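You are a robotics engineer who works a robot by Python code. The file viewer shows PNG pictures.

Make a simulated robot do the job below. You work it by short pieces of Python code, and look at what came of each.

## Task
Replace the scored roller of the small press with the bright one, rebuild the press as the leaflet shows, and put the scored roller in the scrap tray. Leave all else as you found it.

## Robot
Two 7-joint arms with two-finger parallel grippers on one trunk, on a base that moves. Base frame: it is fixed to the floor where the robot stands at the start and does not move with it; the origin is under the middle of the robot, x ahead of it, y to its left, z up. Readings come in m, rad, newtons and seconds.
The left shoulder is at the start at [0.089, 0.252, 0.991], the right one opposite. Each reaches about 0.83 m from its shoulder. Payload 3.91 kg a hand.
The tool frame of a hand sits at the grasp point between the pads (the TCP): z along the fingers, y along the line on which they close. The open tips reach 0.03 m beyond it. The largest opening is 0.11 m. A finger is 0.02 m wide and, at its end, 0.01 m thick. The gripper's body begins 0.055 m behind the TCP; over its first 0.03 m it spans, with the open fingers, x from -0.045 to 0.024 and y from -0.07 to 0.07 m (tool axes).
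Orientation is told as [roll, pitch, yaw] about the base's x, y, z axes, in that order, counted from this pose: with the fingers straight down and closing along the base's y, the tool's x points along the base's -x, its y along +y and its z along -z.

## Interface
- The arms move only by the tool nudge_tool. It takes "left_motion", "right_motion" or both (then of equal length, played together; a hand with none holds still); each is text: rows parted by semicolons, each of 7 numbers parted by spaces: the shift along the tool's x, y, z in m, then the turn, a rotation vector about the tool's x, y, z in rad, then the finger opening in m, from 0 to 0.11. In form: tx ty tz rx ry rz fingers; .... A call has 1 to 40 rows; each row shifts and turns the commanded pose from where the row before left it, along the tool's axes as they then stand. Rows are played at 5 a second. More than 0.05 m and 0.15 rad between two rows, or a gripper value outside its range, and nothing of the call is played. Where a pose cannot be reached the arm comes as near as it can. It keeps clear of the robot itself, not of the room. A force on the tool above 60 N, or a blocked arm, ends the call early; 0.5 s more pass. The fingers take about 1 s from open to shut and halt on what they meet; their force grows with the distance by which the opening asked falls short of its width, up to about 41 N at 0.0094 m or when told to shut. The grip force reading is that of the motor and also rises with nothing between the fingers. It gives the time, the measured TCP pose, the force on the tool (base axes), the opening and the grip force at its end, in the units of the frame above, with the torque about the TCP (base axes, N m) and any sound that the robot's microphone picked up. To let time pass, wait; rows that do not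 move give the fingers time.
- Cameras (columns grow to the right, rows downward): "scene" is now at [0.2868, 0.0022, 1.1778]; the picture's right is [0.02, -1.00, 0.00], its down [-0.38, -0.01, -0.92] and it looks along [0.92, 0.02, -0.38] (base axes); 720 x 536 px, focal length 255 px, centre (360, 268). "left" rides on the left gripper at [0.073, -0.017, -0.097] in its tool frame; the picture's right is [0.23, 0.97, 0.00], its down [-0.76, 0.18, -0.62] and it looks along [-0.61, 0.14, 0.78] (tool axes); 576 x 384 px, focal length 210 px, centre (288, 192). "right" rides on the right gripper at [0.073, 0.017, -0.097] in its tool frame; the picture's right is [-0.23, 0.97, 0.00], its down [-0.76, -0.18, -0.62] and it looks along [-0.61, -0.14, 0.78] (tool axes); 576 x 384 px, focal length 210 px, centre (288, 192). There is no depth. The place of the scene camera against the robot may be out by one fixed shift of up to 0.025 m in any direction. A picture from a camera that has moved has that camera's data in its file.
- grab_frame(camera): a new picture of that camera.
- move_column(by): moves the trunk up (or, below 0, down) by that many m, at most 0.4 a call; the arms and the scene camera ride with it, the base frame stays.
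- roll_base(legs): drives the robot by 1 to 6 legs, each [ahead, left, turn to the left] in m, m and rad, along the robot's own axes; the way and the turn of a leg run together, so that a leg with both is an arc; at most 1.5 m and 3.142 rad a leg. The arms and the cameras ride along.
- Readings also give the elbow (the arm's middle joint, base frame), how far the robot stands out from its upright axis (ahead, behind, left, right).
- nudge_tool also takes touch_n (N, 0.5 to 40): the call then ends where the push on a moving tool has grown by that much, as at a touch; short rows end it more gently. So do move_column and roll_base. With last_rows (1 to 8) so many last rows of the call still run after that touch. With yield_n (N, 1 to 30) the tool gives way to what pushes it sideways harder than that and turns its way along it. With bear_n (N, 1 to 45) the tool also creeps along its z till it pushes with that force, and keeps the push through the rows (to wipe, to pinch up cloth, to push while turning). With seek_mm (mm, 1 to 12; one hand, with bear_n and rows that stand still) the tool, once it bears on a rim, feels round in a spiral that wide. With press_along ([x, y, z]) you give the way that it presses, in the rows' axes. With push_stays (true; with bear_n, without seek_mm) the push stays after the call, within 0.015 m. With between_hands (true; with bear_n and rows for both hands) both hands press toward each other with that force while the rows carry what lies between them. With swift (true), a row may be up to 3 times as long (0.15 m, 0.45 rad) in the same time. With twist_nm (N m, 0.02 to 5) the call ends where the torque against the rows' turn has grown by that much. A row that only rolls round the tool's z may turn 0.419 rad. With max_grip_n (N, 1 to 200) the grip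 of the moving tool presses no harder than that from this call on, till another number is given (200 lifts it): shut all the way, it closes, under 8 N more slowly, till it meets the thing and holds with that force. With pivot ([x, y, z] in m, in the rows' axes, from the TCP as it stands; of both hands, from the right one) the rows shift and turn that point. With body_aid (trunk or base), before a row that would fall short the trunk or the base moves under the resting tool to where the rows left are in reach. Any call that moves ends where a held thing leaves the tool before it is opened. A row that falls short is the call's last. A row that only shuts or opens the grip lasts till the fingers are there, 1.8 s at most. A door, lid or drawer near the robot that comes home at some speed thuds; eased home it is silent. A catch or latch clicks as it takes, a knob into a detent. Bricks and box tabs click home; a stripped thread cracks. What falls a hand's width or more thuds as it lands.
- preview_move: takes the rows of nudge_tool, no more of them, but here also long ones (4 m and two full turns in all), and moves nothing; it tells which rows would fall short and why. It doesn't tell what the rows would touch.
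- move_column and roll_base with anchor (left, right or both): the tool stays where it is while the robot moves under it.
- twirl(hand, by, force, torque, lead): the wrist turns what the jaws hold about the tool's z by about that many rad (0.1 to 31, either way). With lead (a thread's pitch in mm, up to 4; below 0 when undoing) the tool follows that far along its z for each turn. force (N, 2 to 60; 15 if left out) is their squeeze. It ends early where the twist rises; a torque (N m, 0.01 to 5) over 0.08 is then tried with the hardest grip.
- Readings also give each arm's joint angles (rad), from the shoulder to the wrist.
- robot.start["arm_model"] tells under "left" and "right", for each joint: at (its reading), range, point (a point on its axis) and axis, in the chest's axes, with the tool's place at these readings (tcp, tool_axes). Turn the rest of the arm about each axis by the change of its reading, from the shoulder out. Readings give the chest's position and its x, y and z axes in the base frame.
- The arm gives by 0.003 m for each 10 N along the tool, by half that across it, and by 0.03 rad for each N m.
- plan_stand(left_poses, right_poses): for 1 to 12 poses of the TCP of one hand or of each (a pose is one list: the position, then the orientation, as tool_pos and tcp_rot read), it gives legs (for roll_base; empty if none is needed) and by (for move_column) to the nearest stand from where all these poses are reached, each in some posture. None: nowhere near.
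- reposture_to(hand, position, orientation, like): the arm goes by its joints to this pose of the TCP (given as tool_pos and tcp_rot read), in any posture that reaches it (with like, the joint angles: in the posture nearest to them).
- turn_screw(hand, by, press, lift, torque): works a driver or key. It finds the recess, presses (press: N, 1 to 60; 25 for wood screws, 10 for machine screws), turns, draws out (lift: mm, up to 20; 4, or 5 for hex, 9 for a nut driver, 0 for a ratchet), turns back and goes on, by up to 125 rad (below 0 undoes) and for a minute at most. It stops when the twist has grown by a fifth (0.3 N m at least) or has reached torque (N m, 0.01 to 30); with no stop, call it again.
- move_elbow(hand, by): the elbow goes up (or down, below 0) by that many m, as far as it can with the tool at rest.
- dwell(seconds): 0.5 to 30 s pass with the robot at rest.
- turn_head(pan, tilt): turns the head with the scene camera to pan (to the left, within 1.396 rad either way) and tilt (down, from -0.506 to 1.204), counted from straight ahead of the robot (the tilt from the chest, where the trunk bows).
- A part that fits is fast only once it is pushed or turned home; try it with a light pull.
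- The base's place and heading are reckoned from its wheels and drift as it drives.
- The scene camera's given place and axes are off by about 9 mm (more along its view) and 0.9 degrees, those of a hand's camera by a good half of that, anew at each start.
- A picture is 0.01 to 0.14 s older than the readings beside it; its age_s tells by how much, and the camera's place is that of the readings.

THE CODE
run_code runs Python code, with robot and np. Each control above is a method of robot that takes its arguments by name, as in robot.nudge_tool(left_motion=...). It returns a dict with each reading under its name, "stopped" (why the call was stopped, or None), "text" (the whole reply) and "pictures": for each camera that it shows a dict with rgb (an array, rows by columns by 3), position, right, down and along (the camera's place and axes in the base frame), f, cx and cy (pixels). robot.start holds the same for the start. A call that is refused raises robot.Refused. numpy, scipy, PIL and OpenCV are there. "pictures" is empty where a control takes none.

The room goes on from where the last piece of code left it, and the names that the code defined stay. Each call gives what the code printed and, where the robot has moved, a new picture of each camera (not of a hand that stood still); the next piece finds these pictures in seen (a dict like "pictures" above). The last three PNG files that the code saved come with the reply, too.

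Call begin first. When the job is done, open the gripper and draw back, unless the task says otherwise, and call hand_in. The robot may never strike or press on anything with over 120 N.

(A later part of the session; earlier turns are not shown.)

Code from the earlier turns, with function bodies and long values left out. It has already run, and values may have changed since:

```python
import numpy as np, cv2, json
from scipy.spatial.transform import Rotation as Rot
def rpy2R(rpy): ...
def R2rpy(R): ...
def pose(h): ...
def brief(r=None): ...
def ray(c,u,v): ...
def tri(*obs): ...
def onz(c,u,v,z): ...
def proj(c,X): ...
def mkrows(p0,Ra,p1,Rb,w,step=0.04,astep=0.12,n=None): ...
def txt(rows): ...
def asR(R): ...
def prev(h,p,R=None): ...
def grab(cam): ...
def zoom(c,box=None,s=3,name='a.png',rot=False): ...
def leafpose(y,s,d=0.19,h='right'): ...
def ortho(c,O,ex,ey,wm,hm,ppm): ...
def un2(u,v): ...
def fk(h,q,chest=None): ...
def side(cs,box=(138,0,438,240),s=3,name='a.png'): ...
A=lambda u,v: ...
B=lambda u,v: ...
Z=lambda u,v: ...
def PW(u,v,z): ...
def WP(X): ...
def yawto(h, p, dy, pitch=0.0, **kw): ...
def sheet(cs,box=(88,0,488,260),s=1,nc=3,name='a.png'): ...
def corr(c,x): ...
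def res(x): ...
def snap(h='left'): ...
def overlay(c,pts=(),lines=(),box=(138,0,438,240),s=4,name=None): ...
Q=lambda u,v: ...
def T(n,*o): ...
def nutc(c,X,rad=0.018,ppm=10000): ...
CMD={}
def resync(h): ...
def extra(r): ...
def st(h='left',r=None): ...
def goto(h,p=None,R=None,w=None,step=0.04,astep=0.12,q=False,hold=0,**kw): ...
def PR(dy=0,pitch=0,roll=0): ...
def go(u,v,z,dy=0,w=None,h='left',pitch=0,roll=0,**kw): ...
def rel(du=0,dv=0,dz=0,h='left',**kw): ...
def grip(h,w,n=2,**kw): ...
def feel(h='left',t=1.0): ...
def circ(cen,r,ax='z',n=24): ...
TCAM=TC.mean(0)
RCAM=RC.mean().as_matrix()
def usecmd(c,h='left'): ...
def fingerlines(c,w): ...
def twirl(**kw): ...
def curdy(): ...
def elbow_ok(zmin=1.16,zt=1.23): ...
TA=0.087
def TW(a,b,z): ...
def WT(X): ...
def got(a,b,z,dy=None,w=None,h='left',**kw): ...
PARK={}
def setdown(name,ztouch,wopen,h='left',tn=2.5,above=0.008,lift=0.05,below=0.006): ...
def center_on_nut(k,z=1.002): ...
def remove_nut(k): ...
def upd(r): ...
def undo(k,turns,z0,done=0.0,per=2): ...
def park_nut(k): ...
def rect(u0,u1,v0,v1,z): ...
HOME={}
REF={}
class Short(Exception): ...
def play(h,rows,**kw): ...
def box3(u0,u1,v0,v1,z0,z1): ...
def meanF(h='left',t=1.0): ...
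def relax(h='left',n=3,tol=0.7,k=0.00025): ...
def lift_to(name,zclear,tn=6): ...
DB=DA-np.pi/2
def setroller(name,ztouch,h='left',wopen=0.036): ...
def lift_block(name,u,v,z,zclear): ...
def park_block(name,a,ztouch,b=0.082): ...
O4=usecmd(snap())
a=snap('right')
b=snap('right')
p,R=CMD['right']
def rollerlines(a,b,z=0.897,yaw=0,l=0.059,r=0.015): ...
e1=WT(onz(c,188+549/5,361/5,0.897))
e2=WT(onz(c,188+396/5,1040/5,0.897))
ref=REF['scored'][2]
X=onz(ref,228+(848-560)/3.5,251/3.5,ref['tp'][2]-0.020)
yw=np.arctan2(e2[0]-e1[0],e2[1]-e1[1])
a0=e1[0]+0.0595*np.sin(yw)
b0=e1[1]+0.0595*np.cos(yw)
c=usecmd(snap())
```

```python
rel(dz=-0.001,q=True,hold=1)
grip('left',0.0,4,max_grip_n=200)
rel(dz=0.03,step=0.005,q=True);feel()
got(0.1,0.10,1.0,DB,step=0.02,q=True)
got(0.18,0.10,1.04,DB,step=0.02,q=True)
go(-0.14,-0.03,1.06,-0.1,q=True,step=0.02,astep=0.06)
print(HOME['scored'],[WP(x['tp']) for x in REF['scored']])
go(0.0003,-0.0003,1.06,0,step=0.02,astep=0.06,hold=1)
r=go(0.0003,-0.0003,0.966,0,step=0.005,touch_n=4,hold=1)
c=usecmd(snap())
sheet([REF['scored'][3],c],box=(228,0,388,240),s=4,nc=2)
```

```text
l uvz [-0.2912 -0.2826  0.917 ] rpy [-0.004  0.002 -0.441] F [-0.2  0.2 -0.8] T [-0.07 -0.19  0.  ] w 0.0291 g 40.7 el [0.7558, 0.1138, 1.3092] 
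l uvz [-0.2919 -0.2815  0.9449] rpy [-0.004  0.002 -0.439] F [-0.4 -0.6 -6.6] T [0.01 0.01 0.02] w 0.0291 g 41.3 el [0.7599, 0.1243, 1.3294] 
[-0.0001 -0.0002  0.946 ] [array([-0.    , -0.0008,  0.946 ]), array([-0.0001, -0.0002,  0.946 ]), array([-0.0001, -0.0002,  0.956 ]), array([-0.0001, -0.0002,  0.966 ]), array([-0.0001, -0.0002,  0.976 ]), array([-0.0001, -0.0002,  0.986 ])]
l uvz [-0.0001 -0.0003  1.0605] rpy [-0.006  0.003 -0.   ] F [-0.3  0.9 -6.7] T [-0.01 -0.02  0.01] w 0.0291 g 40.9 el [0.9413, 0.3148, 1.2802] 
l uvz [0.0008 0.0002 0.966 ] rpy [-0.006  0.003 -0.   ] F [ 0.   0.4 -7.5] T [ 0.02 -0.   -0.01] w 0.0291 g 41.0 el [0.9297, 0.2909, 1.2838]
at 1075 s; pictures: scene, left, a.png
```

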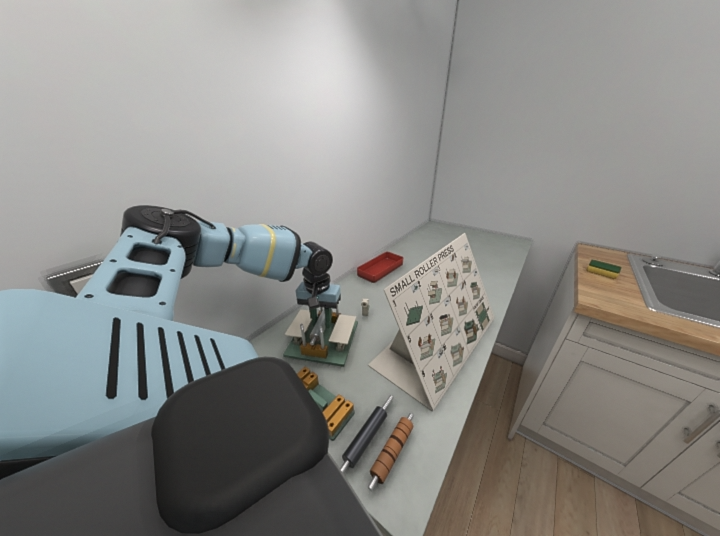

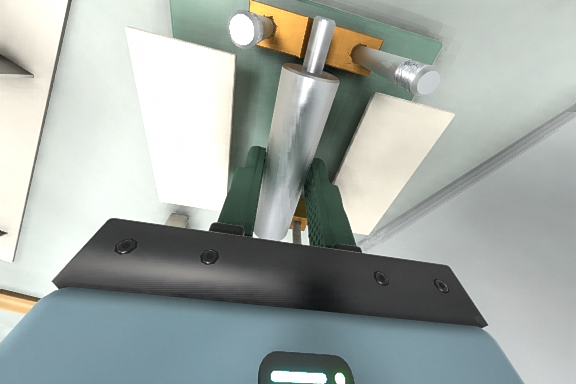

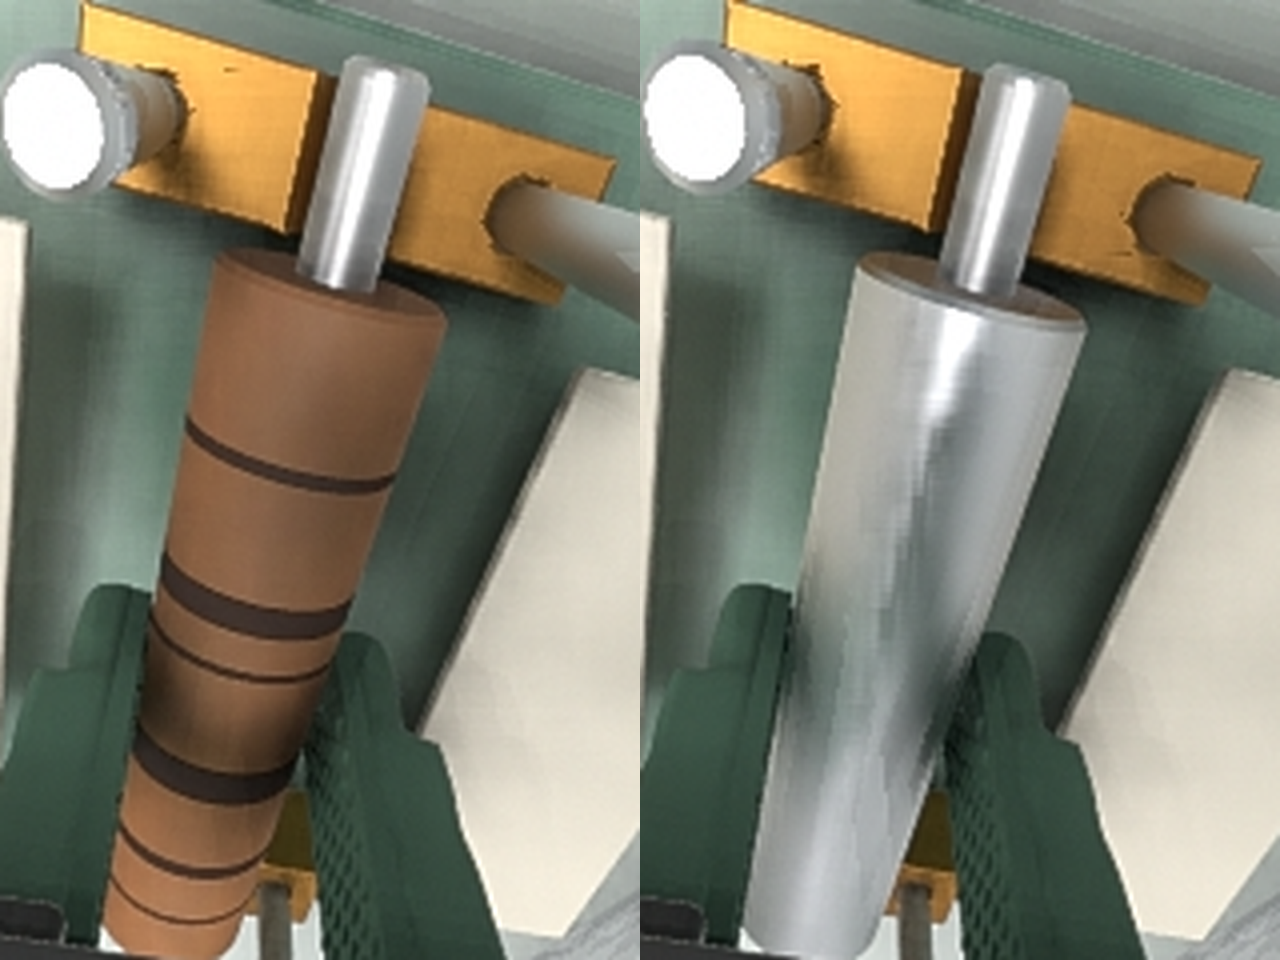

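```python
go(-0.0007,-0.0002,0.956,0,step=0.002,touch_n=4,hold=1)
r=go(-0.0007,-0.0002,0.940,0,step=0.001,touch_n=6)
feel()
c=usecmd(snap())
sheet([REF['scored'][1],c],box=(228,0,388,240),s=4,nc=2)
```

```text
l uvz [-0.0006 -0.0011  0.9562] rpy [-0.004  0.003 -0.   ] F [-0.   0.7 -6.7] T [0.   0.   0.01] w 0.0291 g 40.9 el [0.9275, 0.2835, 1.2856] 
l uvz [-0.0008  0.0002  0.9467] rpy [-0.006  0.003 -0.   ] F [ 0.1  0.1 -4. ] T [-0.01  0.02 -0.03] w 0.0291 g 41.1 el [0.9267, 0.2812, 1.285] stopped in row 13 (left hand): the force on the tool changed by as much as was asked; the commanded pose now lies on the row's line, as far along as the tool got
l uvz [-0.0007  0.0005  0.9467] rpy [-0.004  0.003 -0.   ] F [ 0.4 -0.3 -5.7] T [-0.    0.06  0.03] w 0.0291 g 40.6 el [0.9267, 0.2812, 1.285]
at 1081 s; pictures: scene, left, a.png
```

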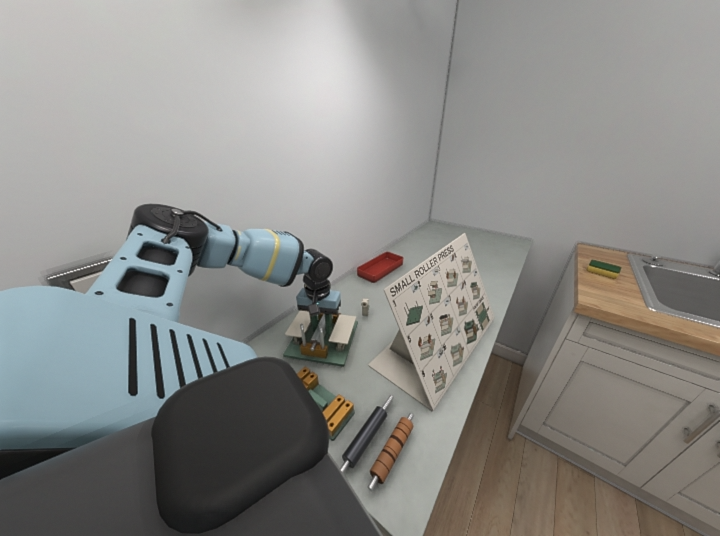

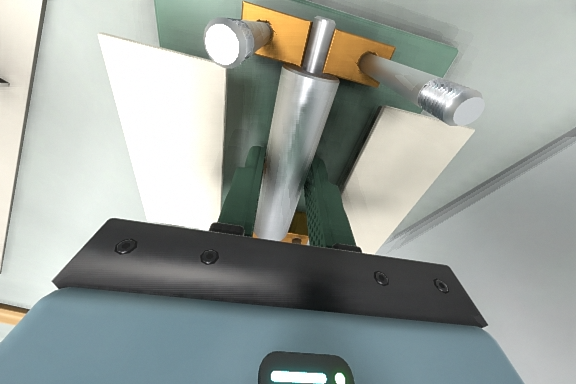

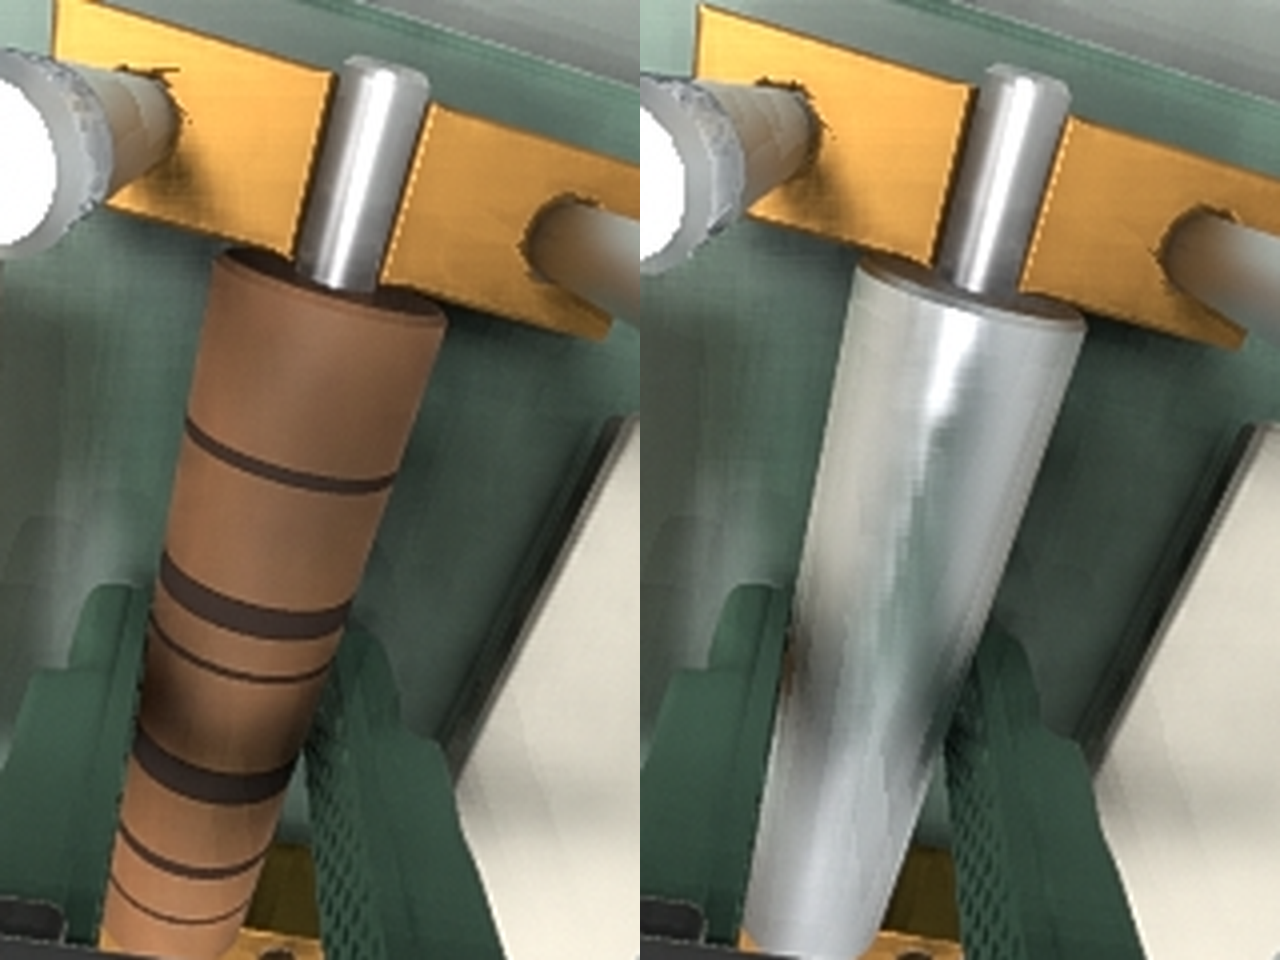

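```python
rel(du=0.0003,dz=-0.0008,q=True,hold=1)
grip('left',0.028,2);grip('left',0.036,3)
r=go(0,-0.0005,1.03,0,step=0.006,touch_n=4,hold=1)
c=usecmd(snap())
sheet([O4,c],box=(228,0,388,240),s=4,nc=2)
```

```text
l uvz [ 0.0009 -0.0007  0.9472] rpy [-0.004  0.005 -0.001] F [-1.8 -0.5 -3.6] T [ 0.02 -0.03 -0.04] w 0.0293 g 4.9 el [0.9269, 0.2811, 1.2866] 
l uvz [-0.0001 -0.0012  0.9456] rpy [-0.004  0.005 -0.001] F [-0.5  0.4 -0.6] T [-0.05  0.01  0.01] w 0.0366 g 0.1 el [0.9242, 0.2753, 1.2847] 
l uvz [-0.0005 -0.0028  1.031 ] rpy [ 0.003  0.004 -0.   ] F [-0.2 -0.9  0.1] T [ 0.01 -0.03 -0.02] w 0.0366 g 0.0 el [0.9375, 0.3114, 1.2816]
at 1088 s; pictures: scene, left, a.png
```

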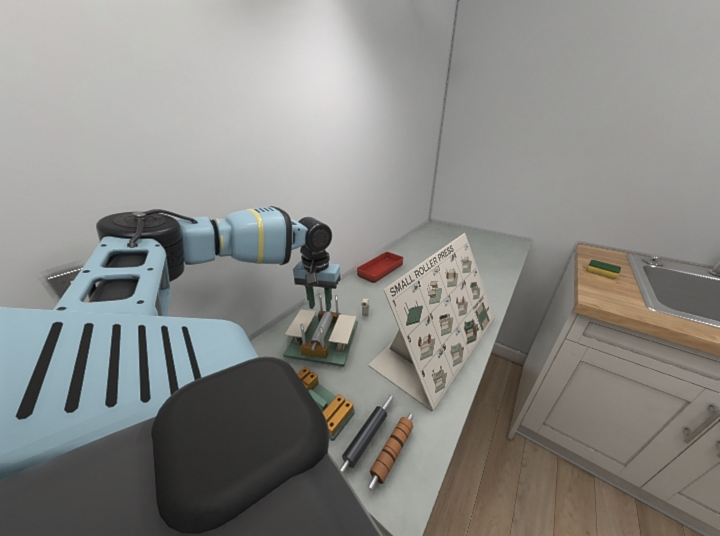

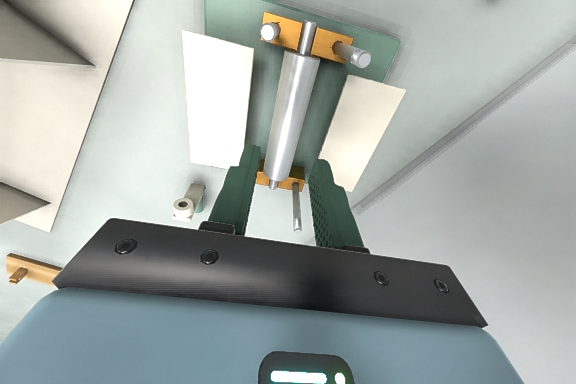

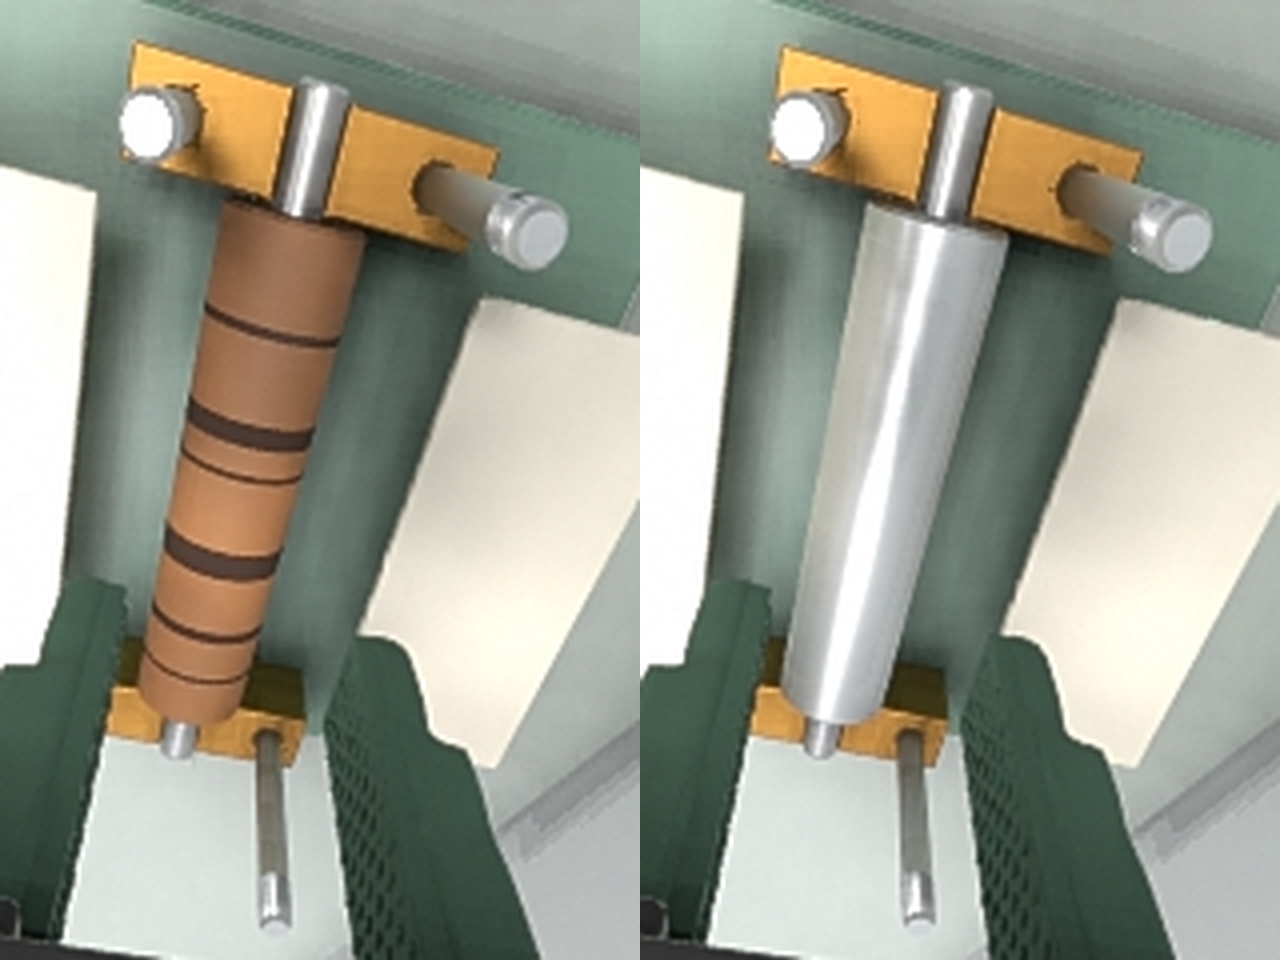

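```python
def toolcam(c):
    d=dict(c);d['position']=TCAM;d['right'],d['down'],d['along']=RCAM.T;return d
def tortho(c,x,y,z,wx,wy,ppm=5000):
    # picture of the tool-frame plane z; columns = +y, rows = -x
    return ortho(toolcam(c),[x,y,z],[0,1,0],[1,0,0],wy,wx,ppm)
def feat(im,sg=2.0):
    g=cv2.GaussianBlur(np.log(im.astype(np.float32)+20),(0,0),sg)
    return np.dstack([cv2.Sobel(g,cv2.CV_32F,1,0).mean(2),cv2.Sobel(g,cv2.CV_32F,0,1).mean(2)])
def match(ref,cur,x,y,z,wx,wy,sr=0.005,ppm=5000):
    # where the patch of ref lies in cur: shift in tool x,y (m) and score
    A_=feat(tortho(ref,x,y,z,wx,wy,ppm));B_=feat(tortho(cur,x,y,z,wx+2*sr,wy+2*sr,ppm))
    m=cv2.matchTemplate(B_,A_,cv2.TM_CCORR_NORMED);j,i=np.unravel_index(m.argmax(),m.shape)
    return np.array([-(j-(m.shape[0]-1)/2)/ppm,(i-(m.shape[1]-1)/2)/ppm]),float(m.max())
def holes(ref,cur,zt):
    o=[match(ref,cur,0,s*0.0262,zt,0.013,0.013) for s in(-1,1)]
    d=(o[0][0]+o[1][0])/2;yaw=(o[0][0][0]-o[1][0][0])/0.0524
    print('  block in hand: dx,dy mm',(d*1000).round(2),'rot about tool z',round(yaw,4),'score',round(o[0][1],2),round(o[1][1],2));return d,yaw
def tmove(dx=0,dy=0,dz=0,rz=0,**kw):
    p,R=CMD['left'];return goto('left',p+R@[dx,dy,dz],R@Rot.from_rotvec([0,0,rz]).as_matrix(),**kw)
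ZT={'midF':0.009,'midN':0.007,'capF':0.012,'capN':0.013}
def pick_block(name):
    p,R=PARK[name][:2];ref=REF[name][-1]
    goto('left',[p[0],p[1],1.02],R,w=0.09,q=True)
    goto('left',p+[0,0,0.05],R,q=True,step=0.02)
    r=goto('left',p,R,step=0.005,touch_n=3,hold=1)
    if r['stopped']: return False
    for i in range(3):
        c=snap();d,yaw=holes(ref,c,ZT[name])
        if np.abs(d).max()<0.0005 and abs(yaw)<0.01: break
        tmove(d[0],d[1],0,yaw,q=True,hold=2)
    grip('left',0.0,4,max_grip_n=25)
    rel(dz=0.02,step=0.004,q=True);c=snap();holes(ref,c,ZT[name]);return c
rel(dz=0.03,q=True);go(-0.14,-0.02,1.06,0.6,w=0.09,q=True)
c=pick_block('midF')
sheet([REF['midF'][-1],c],box=(208,100,368,220),s=5,nc=2)
```

```text
l uvz [-0.1803 -0.0143  0.9303] rpy [-0.001  0.     1.131] F [ 0.2 -1.   0.3] T [-0.03 -0.02  0.03] w 0.0898 g 0.0 el [0.939, 0.4381, 1.145] 
  block in hand: dx,dy mm [0.2 0.8] rot about tool z 0.0 score 0.94 0.91
  block in hand: dx,dy mm [-0.6 -0.2] rot about tool z 0.0 score 0.93 0.92
  block in hand: dx,dy mm [0.1 0.7] rot about tool z 0.0038 score 0.93 0.91
l uvz [-0.1798 -0.0143  0.929 ] rpy [-0.003  0.     1.131] F [ 0.1  0.3 -0.3] T [ 0.01  0.01 -0.02] w 0.0715 g 23.6 el [0.9383, 0.4358, 1.148] 
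  block in hand: dx,dy mm [0.4 0.2] rot about tool z 0.0 score 0.93 0.93
at 1103 s; pictures: scene, left, a.png
```

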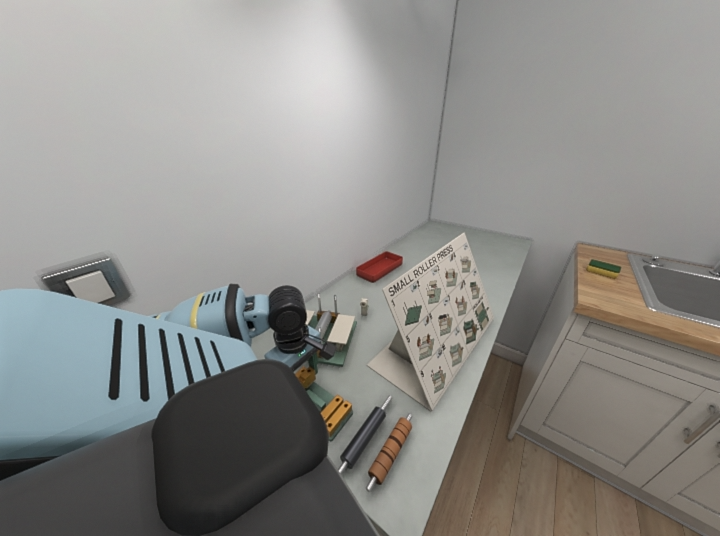

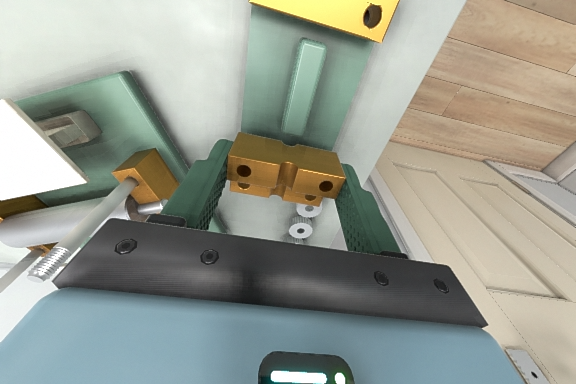

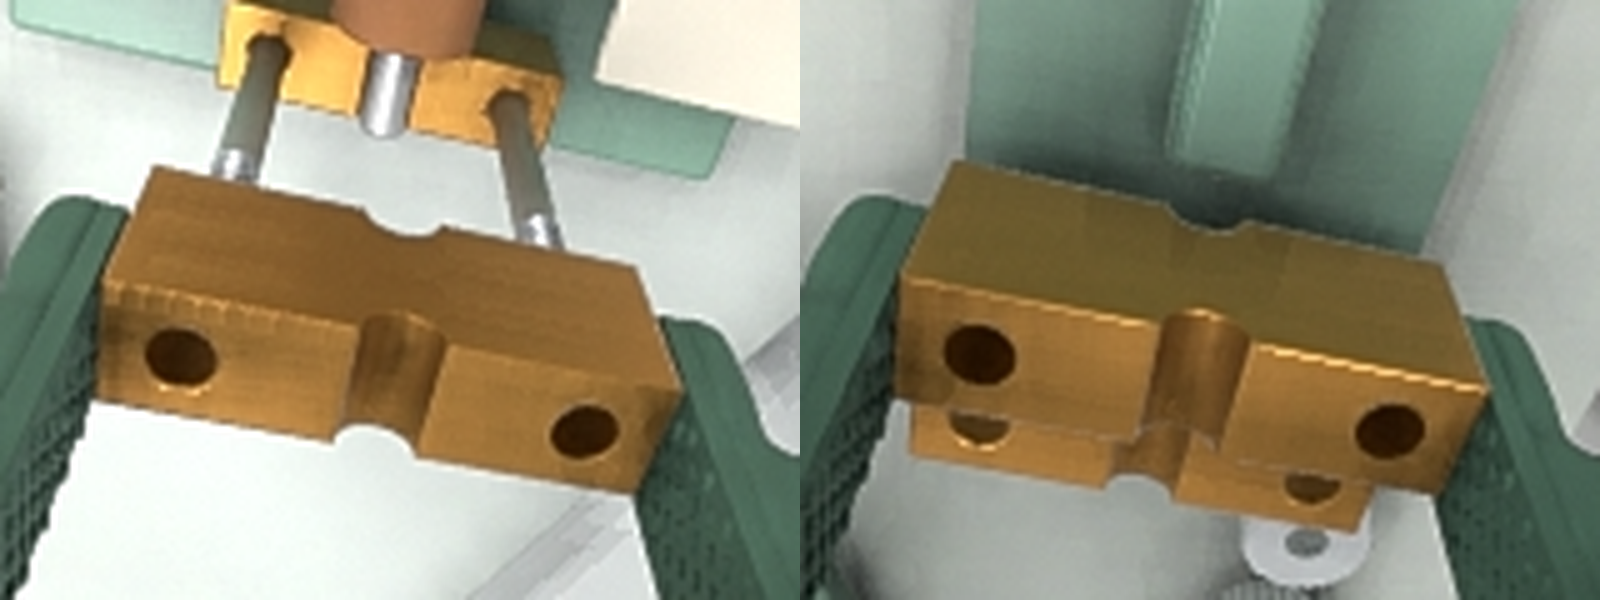

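```python
def solve(ref,cur,P,size=0.013,sr=0.004,minsc=0.6,verbose=True):
    A_=[];b_=[];sc=[]
    for x in P:
        x=np.array(x);s,q=match(ref,cur,x[0],x[1],x[2],size,size,sr,10000);sc.append(round(q,2))
        if q<minsc: continue
        g=(x[:2]-TCAM[:2])/(x[2]-TCAM[2])
        A_+=[[1,0,-g[0],-x[1]],[0,1,-g[1],x[0]]];b_+=list(s)
    A_=np.array(A_);b_=np.array(b_);t=np.linalg.lstsq(A_,b_,rcond=None)[0]
    if verbose: print('  shift mm',(t[:3]*1000).round(2),'rz',round(t[3],4),'res',((A_@t-b_)*1000).round(1),sc)
    return t
def feat(im,sg=4.0):
    g=cv2.GaussianBlur(np.log(im.astype(np.float32)+20),(0,0),sg)
    return np.dstack([cv2.Sobel(g,cv2.CV_32F,1,0).mean(2),cv2.Sobel(g,cv2.CV_32F,0,1).mean(2)])
def intool(ref,pts): return [ref['tR'].T@(PW(*p)-ref['tp']) for p in pts]
def hand_feats(name): return [(0,s*0.0262,ZT[name]) for s in(-1,1)]
def scene_feats(name):
    sg=1 if name.endswith('F') else -1;zb=0.926 if name.startswith('mid') else 0.959
    P=[(sg*0.0705,s*0.0262,zb) for s in(-1,1)]+[(sg*0.0625 if sg>0 else -0.0785,s*0.0365,zb) for s in(-1,1)]
    if sg>0: P+=[(0.0555,s*v,0.942) for s in(-1,1) for v in(0.038,0.088)]
    else: P+=[(-0.087,s*0.088,0.896) for s in(-1,1)]
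    return P
def align(name,n=3,k=-1):
    ref=REF[name][k]
    for i in range(n):
        c=snap()
        th=solve(ref,c,hand_feats(name));ts=solve(ref,c,intool(ref,scene_feats(name)))
        e=ts-th
        print('  error mm',(e[:3]*1000).round(2),'rz',round(e[3],4))
        if np.abs(e[:2]).max()<0.0004 and abs(e[3])<0.006: break
        tmove(e[0],e[1],0,e[3],q=True,hold=2)
    return c,e
def hover(name):
    ref=REF[name][-1]
    rel(dz=1.065-CMD['left'][0][2],q=True,step=0.02)
    go(-0.14,-0.02,1.065,0.6,q=True,step=0.03,astep=0.1)
    goto('left',[*ref['tp'][:2],1.065],ref['tR'],q=True,step=0.03,astep=0.1,hold=1)
    goto('left',ref['tp'],ref['tR'],step=0.004,touch_n=3,hold=2)
    c,e=align(name)
    sheet([ref,c],box=(208,80,368,220),s=5,nc=2);return e
e=hover('midF')
```

```text
l uvz [0.0715 0.0012 1.0487] rpy [ 0.001  0.    -0.001] F [ 0.1  0.5 -3.9] T [-0.04 -0.06 -0.02] w 0.0715 g 23.6 el [0.9086, 0.2467, 1.2948] 
  shift mm [ 1.52 -0.02 -1.49] rz 0.0019 res [-0. -0. -0. -0.] [0.97, 0.97]
  shift mm [ 1.57 -0.32 -1.41] rz -0.0002 res [ 0.   0.1  0.  -0.   0.1 -0.1 -0.1  0.1  0.2 -0.1 -0.2  0.1  0.   0.1 -0.1 -0.1] [0.93, 0.93, 0.96, 0.88, 0.95, 0.85, 0.95, 0.98]
  error mm [ 0.05 -0.3   0.08] rz -0.0021
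at 1110 s; pictures: scene, left, a.png
```

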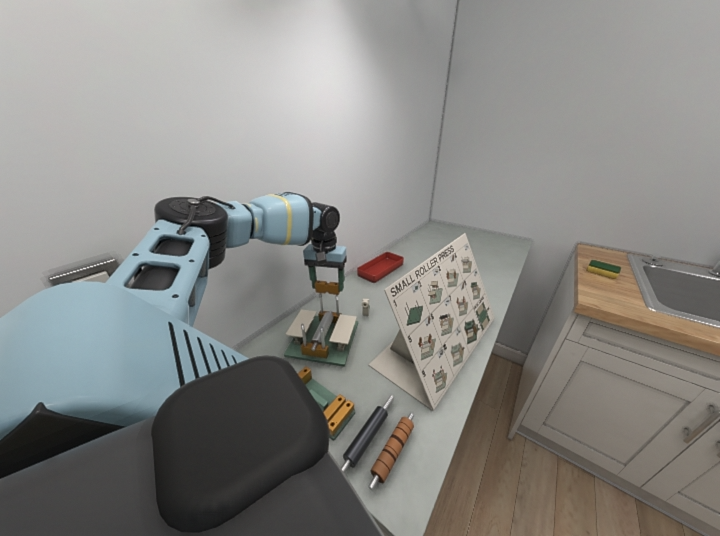

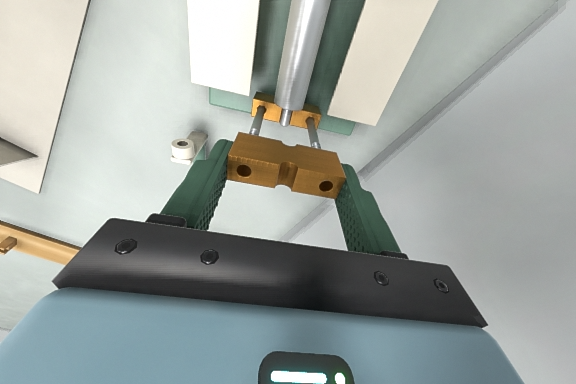

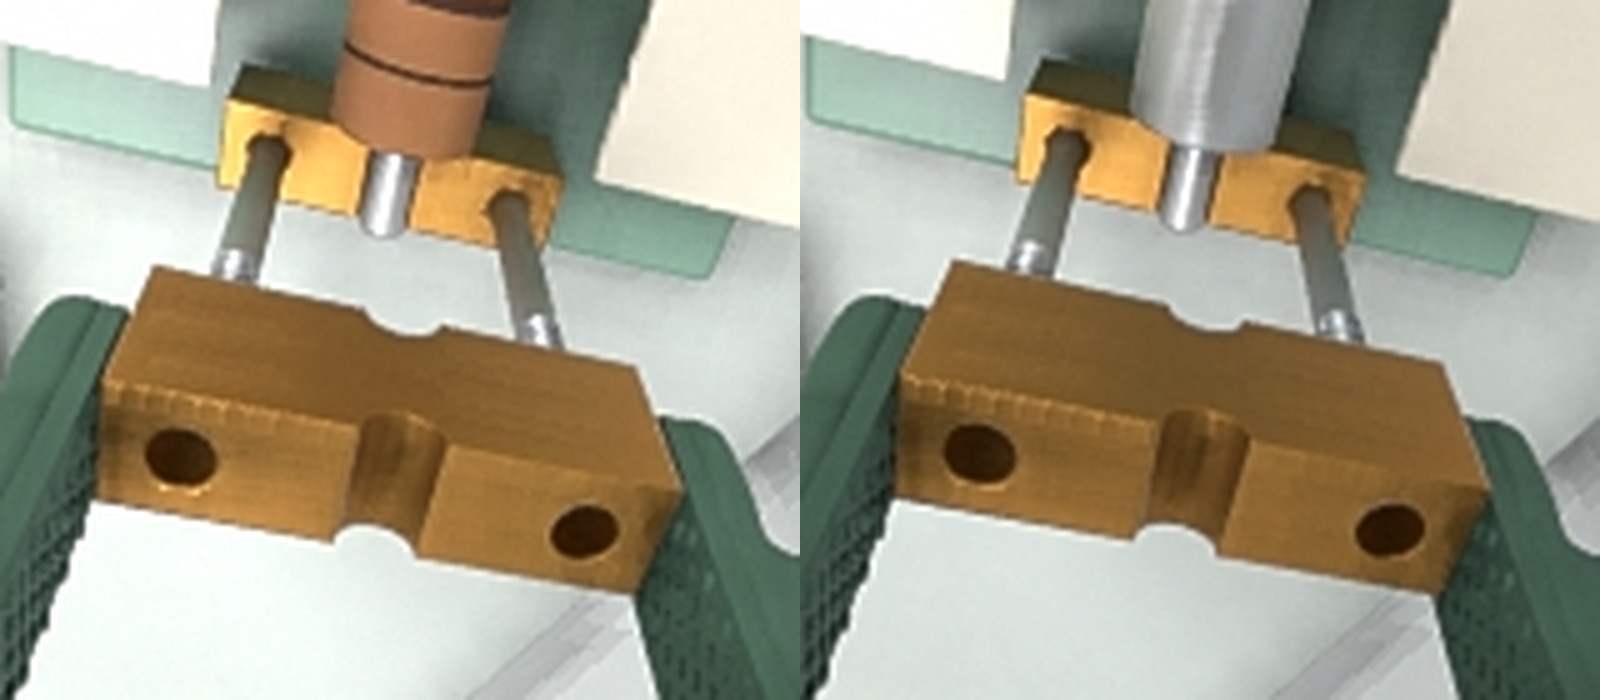

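```python
def lower(zhome,tn=4,tries=4,step=0.002):
    for i in range(tries):
        dz=zhome-0.004-CMD['left'][0][2]
        r=rel(dz=dz,step=step,touch_n=tn)
        z=CMD['left'][0][2]
        if not r['stopped']: print('no touch');return False
        if z<zhome+0.002: return True
        relax(tol=1.0,n=2)
    return False
tmove(0,-0.0003,q=True)
r=rel(dz=-0.014,step=0.001,touch_n=4)
ok=False
if not r['stopped']: ok=lower(0.967)
feel();c=snap();print(ok)
sheet([REF['midF'][1],c],box=(208,80,368,220),s=5,nc=2)
```

```text
l uvz [ 0.0712 -0.0007  1.0357] rpy [-0.003 -0.002 -0.002] F [ 2.4 -0.2 -3.1] T [-0.04 -0.17 -0.05] w 0.0715 g 23.0 el [0.9078, 0.2479, 1.2944] stopped in row 14 (left hand): the force on the tool changed by as much as was asked; the commanded pose now lies on the row's line, as far along as the tool got
l uvz [ 0.0713 -0.0008  1.0357] rpy [-0.001 -0.002 -0.002] F [ 1.9 -0.1 -3.8] T [-0.   -0.13 -0.07] w 0.0715 g 23.6 el [0.9089, 0.2449, 1.293] 
False
at 1115 s; pictures: scene, left, a.png
```

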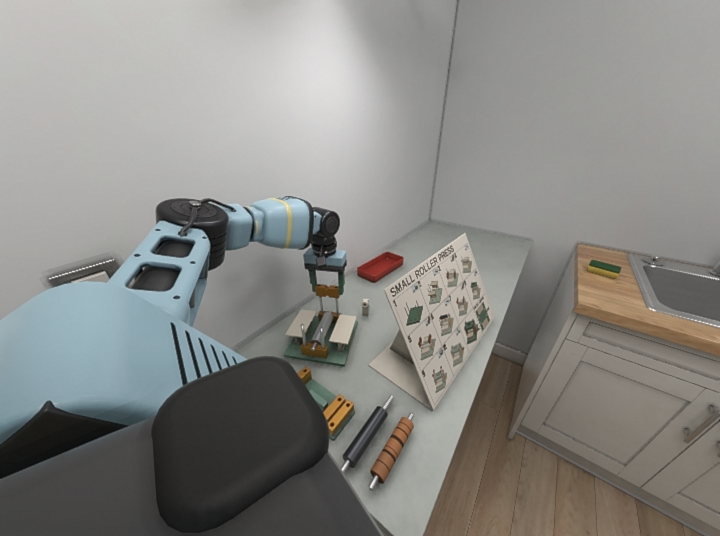

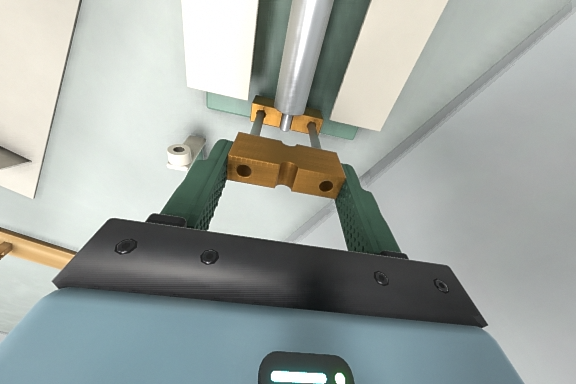

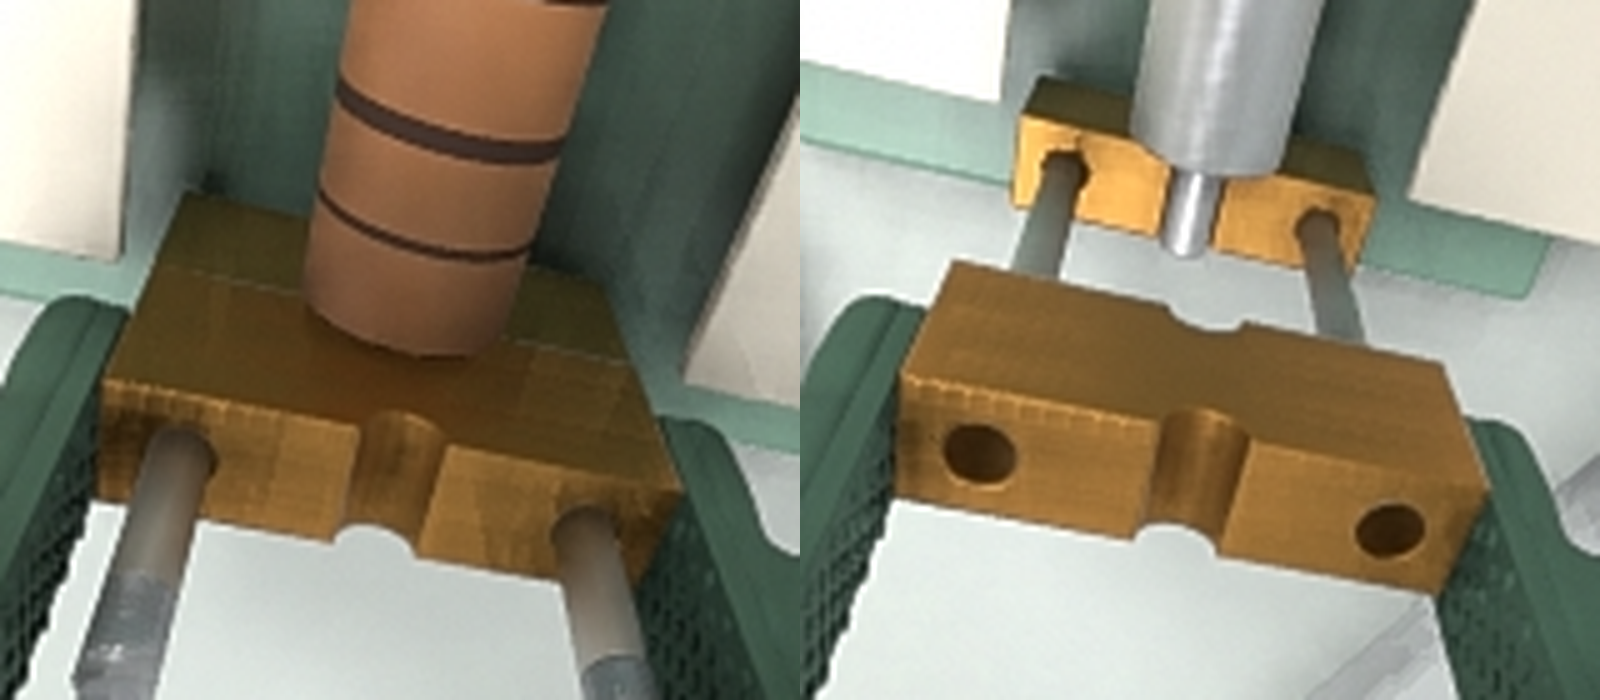

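```python
relax(tol=1.0,n=2)
ok=lower(0.967,tn=5,tries=5)
feel();c=snap();print(ok)
sheet([REF['midF'][1],c],box=(208,80,368,220),s=5,nc=2)
```

```text
F [ 2.6 -0.3 -3.3]
  F [ 2.3  0.  -2. ]
l uvz [ 0.0721 -0.0016  0.9673] rpy [ 0.    -0.002 -0.001] F [ 0.1  0.1 -2.5] T [-0.02 -0.03 -0.02] w 0.0715 g 23.7 el [0.8899, 0.2213, 1.2901] stopped in row 37 (left hand): the force on the tool changed by as much as was asked; the commanded pose now lies on the row's line, as far along as the tool got
l uvz [ 0.0722 -0.0016  0.9673] rpy [ 0.     0.    -0.001] F [-0.7  0.3 -3.5] T [-0.03 -0.03 -0.05] w 0.0715 g 23.4 el [0.8899, 0.2213, 1.2901] 
True
at 1128 s; pictures: scene, left, a.png
```

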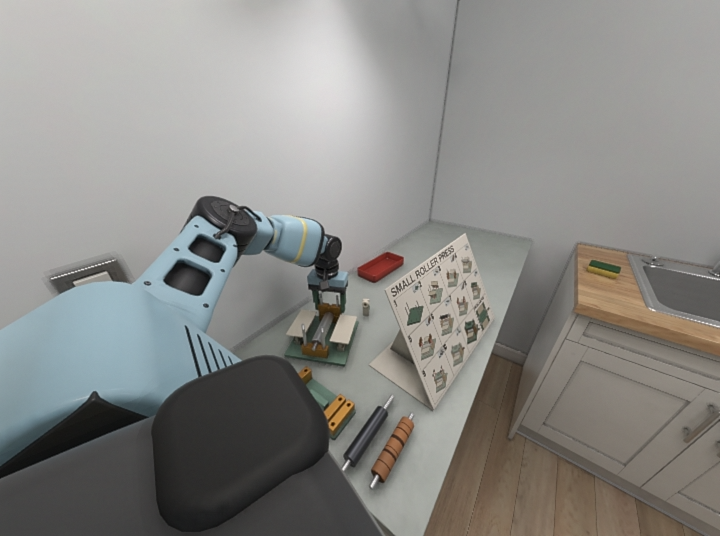

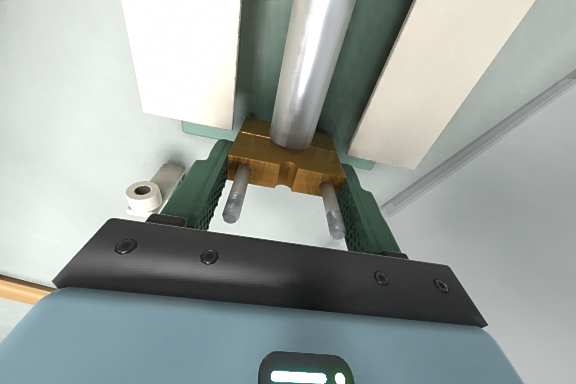

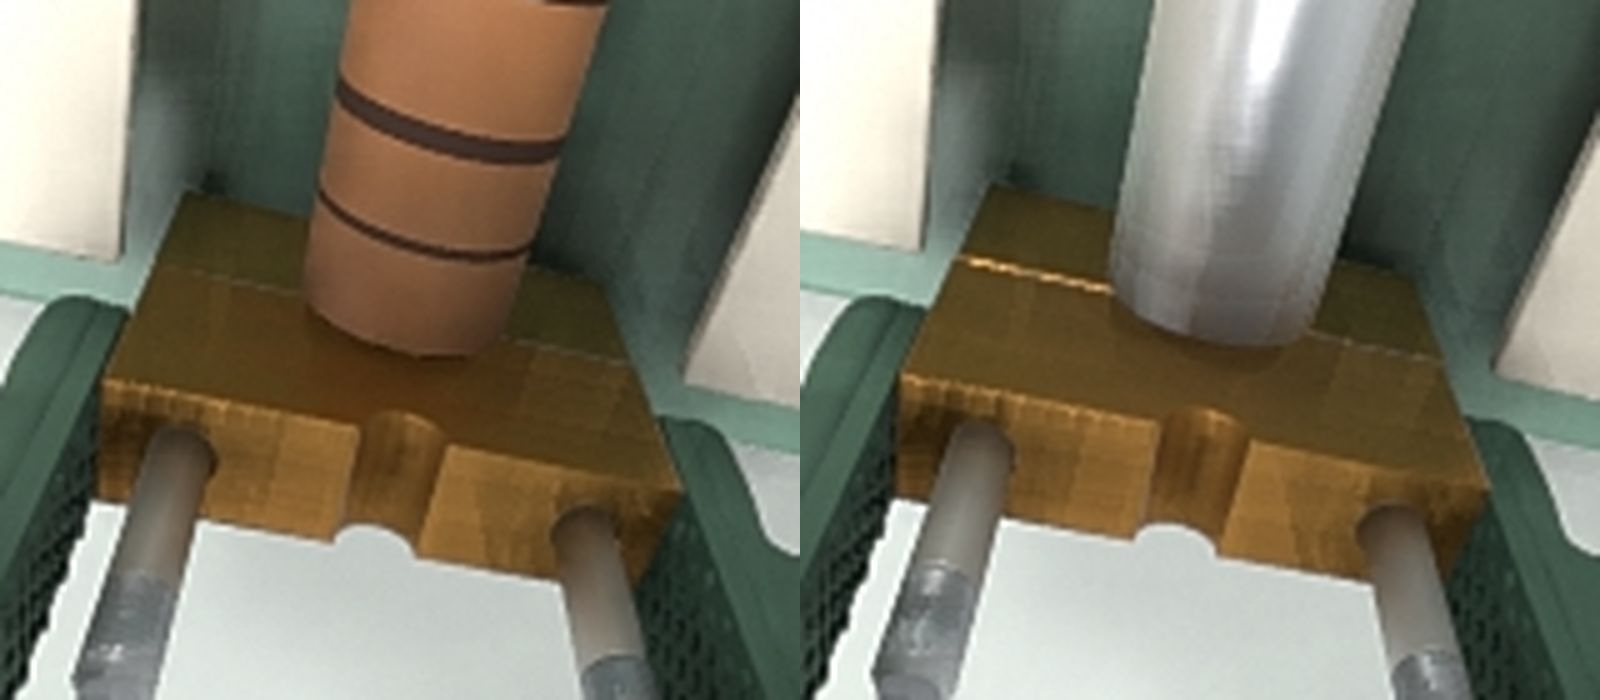

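```python
def release_block(name):
    rel(dz=-0.001,q=True,hold=1)
    grip('left',0.068,2);grip('left',0.09,3);c=snap()
    r=rel(dz=1.06-CMD['left'][0][2],step=0.008,touch_n=4,q=True);return c
cF=release_block('midF')
def pick_block(name):
    p,R=PARK[name][:2];ref=REF[name][-1]
    go(-0.14,-0.02,1.06,0.6,w=0.09,q=True)
    goto('left',[p[0],p[1],1.02],R,w=0.09,q=True)
    goto('left',p+[0,0,0.05],R,q=True,step=0.02)
    r=goto('left',p+[0,0,0.001],R,step=0.005,touch_n=3,hold=1)
    if r['stopped']: return None
    for i in range(3):
        c=snap();t=solve(ref,c,hand_feats(name))
        if np.abs(t[:3]).max()<0.0008 and abs(t[3])<0.01: break
        if np.abs(t[:3]).max()>0.004: return None
        tmove(*t,q=True,hold=2)
    grip('left',0.0,4,max_grip_n=25)
    rel(dz=0.02,step=0.004,q=True);c=snap();solve(ref,c,hand_feats(name));return c
c=pick_block('midN')
if c is not None: e=hover('midN')
sheet([REF['midF'][0],cF],box=(208,80,368,220),s=4,nc=2,name='b.png')
```

```text
l uvz [ 0.0721 -0.0017  0.9674] rpy [ 0.002 -0.002 -0.001] F [-0.3  1.   0.2] T [-0.06 -0.03  0.  ] w 0.0716 g 16.8 el [0.8857, 0.2172, 1.2909] 
l uvz [ 0.0728 -0.0006  0.9656] rpy [ 0.002 -0.002 -0.001] F [ 0.1 -0.6 -0.7] T [-0.03  0.02  0.  ] w 0.0896 g 0.1 el [0.8857, 0.2172, 1.2909] 
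l uvz [-0.1681  0.0075  0.9297] rpy [-0.002 -0.001  1.128] F [ 0.  -0.1  0.7] T [-0.01  0.01  0.01] w 0.0896 g 0.2 el [0.9364, 0.4484, 1.1511] 
  shift mm [1.02 0.04 1.25] rz 0.0057 res [-0.  0. -0.  0.] [0.92, 0.89]
  shift mm [-0.4  -0.17  0.21] rz -0.0038 res [0. 0. 0. 0.] [0.93, 0.89]
l uvz [-0.1703  0.0079  0.9295] rpy [-0.001 -0.001  1.12 ] F [ 1.2 -0.5  0. ] T [ 0.06  0.05 -0.03] w 0.0717 g 22.3 el [0.9363, 0.4459, 1.1516] 
  shift mm [-0.25 -0.05 -0.  ] rz -0.0038 res [-0.  0. -0.  0.] [0.93, 0.92]
l uvz [-0.0708 -0.0008  1.0503] rpy [0.    0.002 0.001] F [ 0.1 -0.2 -3.7] T [ 0.   -0.01 -0.01] w 0.0717 g 22.3 el [0.9488, 0.3683, 1.2194] 
  shift mm [-0.25 -0.07  0.21] rz -0.0019 res [ 0.  0.  0. -0.] [0.98, 0.98]
  shift mm [-0.83 -0.36  0.91] rz -0.0036 res [-0.1 -0.1 -0.1 -0.1 -0.  -0.2 -0.2 -0.2  0.1  0.3  0.2  0.3] [0.94, 0.93, 0.95, 0.9, 0.96, 0.92]
  error mm [-0.59 -0.29  0.7 ] rz -0.0017
  shift mm [-0.25 -0.07  0.21] rz -0.0019 res [ 0.  0.  0. -0.] [0.98, 0.98]
  shift mm [-0.7  -0.52  0.78] rz -0.003 res [-0.1 -0.1 -0.1 -0.1 -0.  -0.1 -0.1 -0.2  0.1  0.3  0.2  0.3] [0.94, 0.96, 0.94, 0.92, 0.94, 0.93]
  error mm [-0.45 -0.45  0.58] rz -0.0011
  shift mm [-0.25 -0.07  0.21] rz -0.0019 res [ 0.  0.  0. -0.] [0.98, 0.98]
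  shift mm [-0.47 -0.63  0.63] rz -0.003 res [ 0.  -0.1 -0.1 -0.1 -0.  -0.1 -0.1 -0.2  0.1  0.2  0.2  0.2] [0.94, 0.96, 0.94, 0.91, 0.92, 0.96]
  error mm [-0.22 -0.56  0.42] rz -0.0011
at 1158 s; pictures: scene, left, a.png, b.png
```

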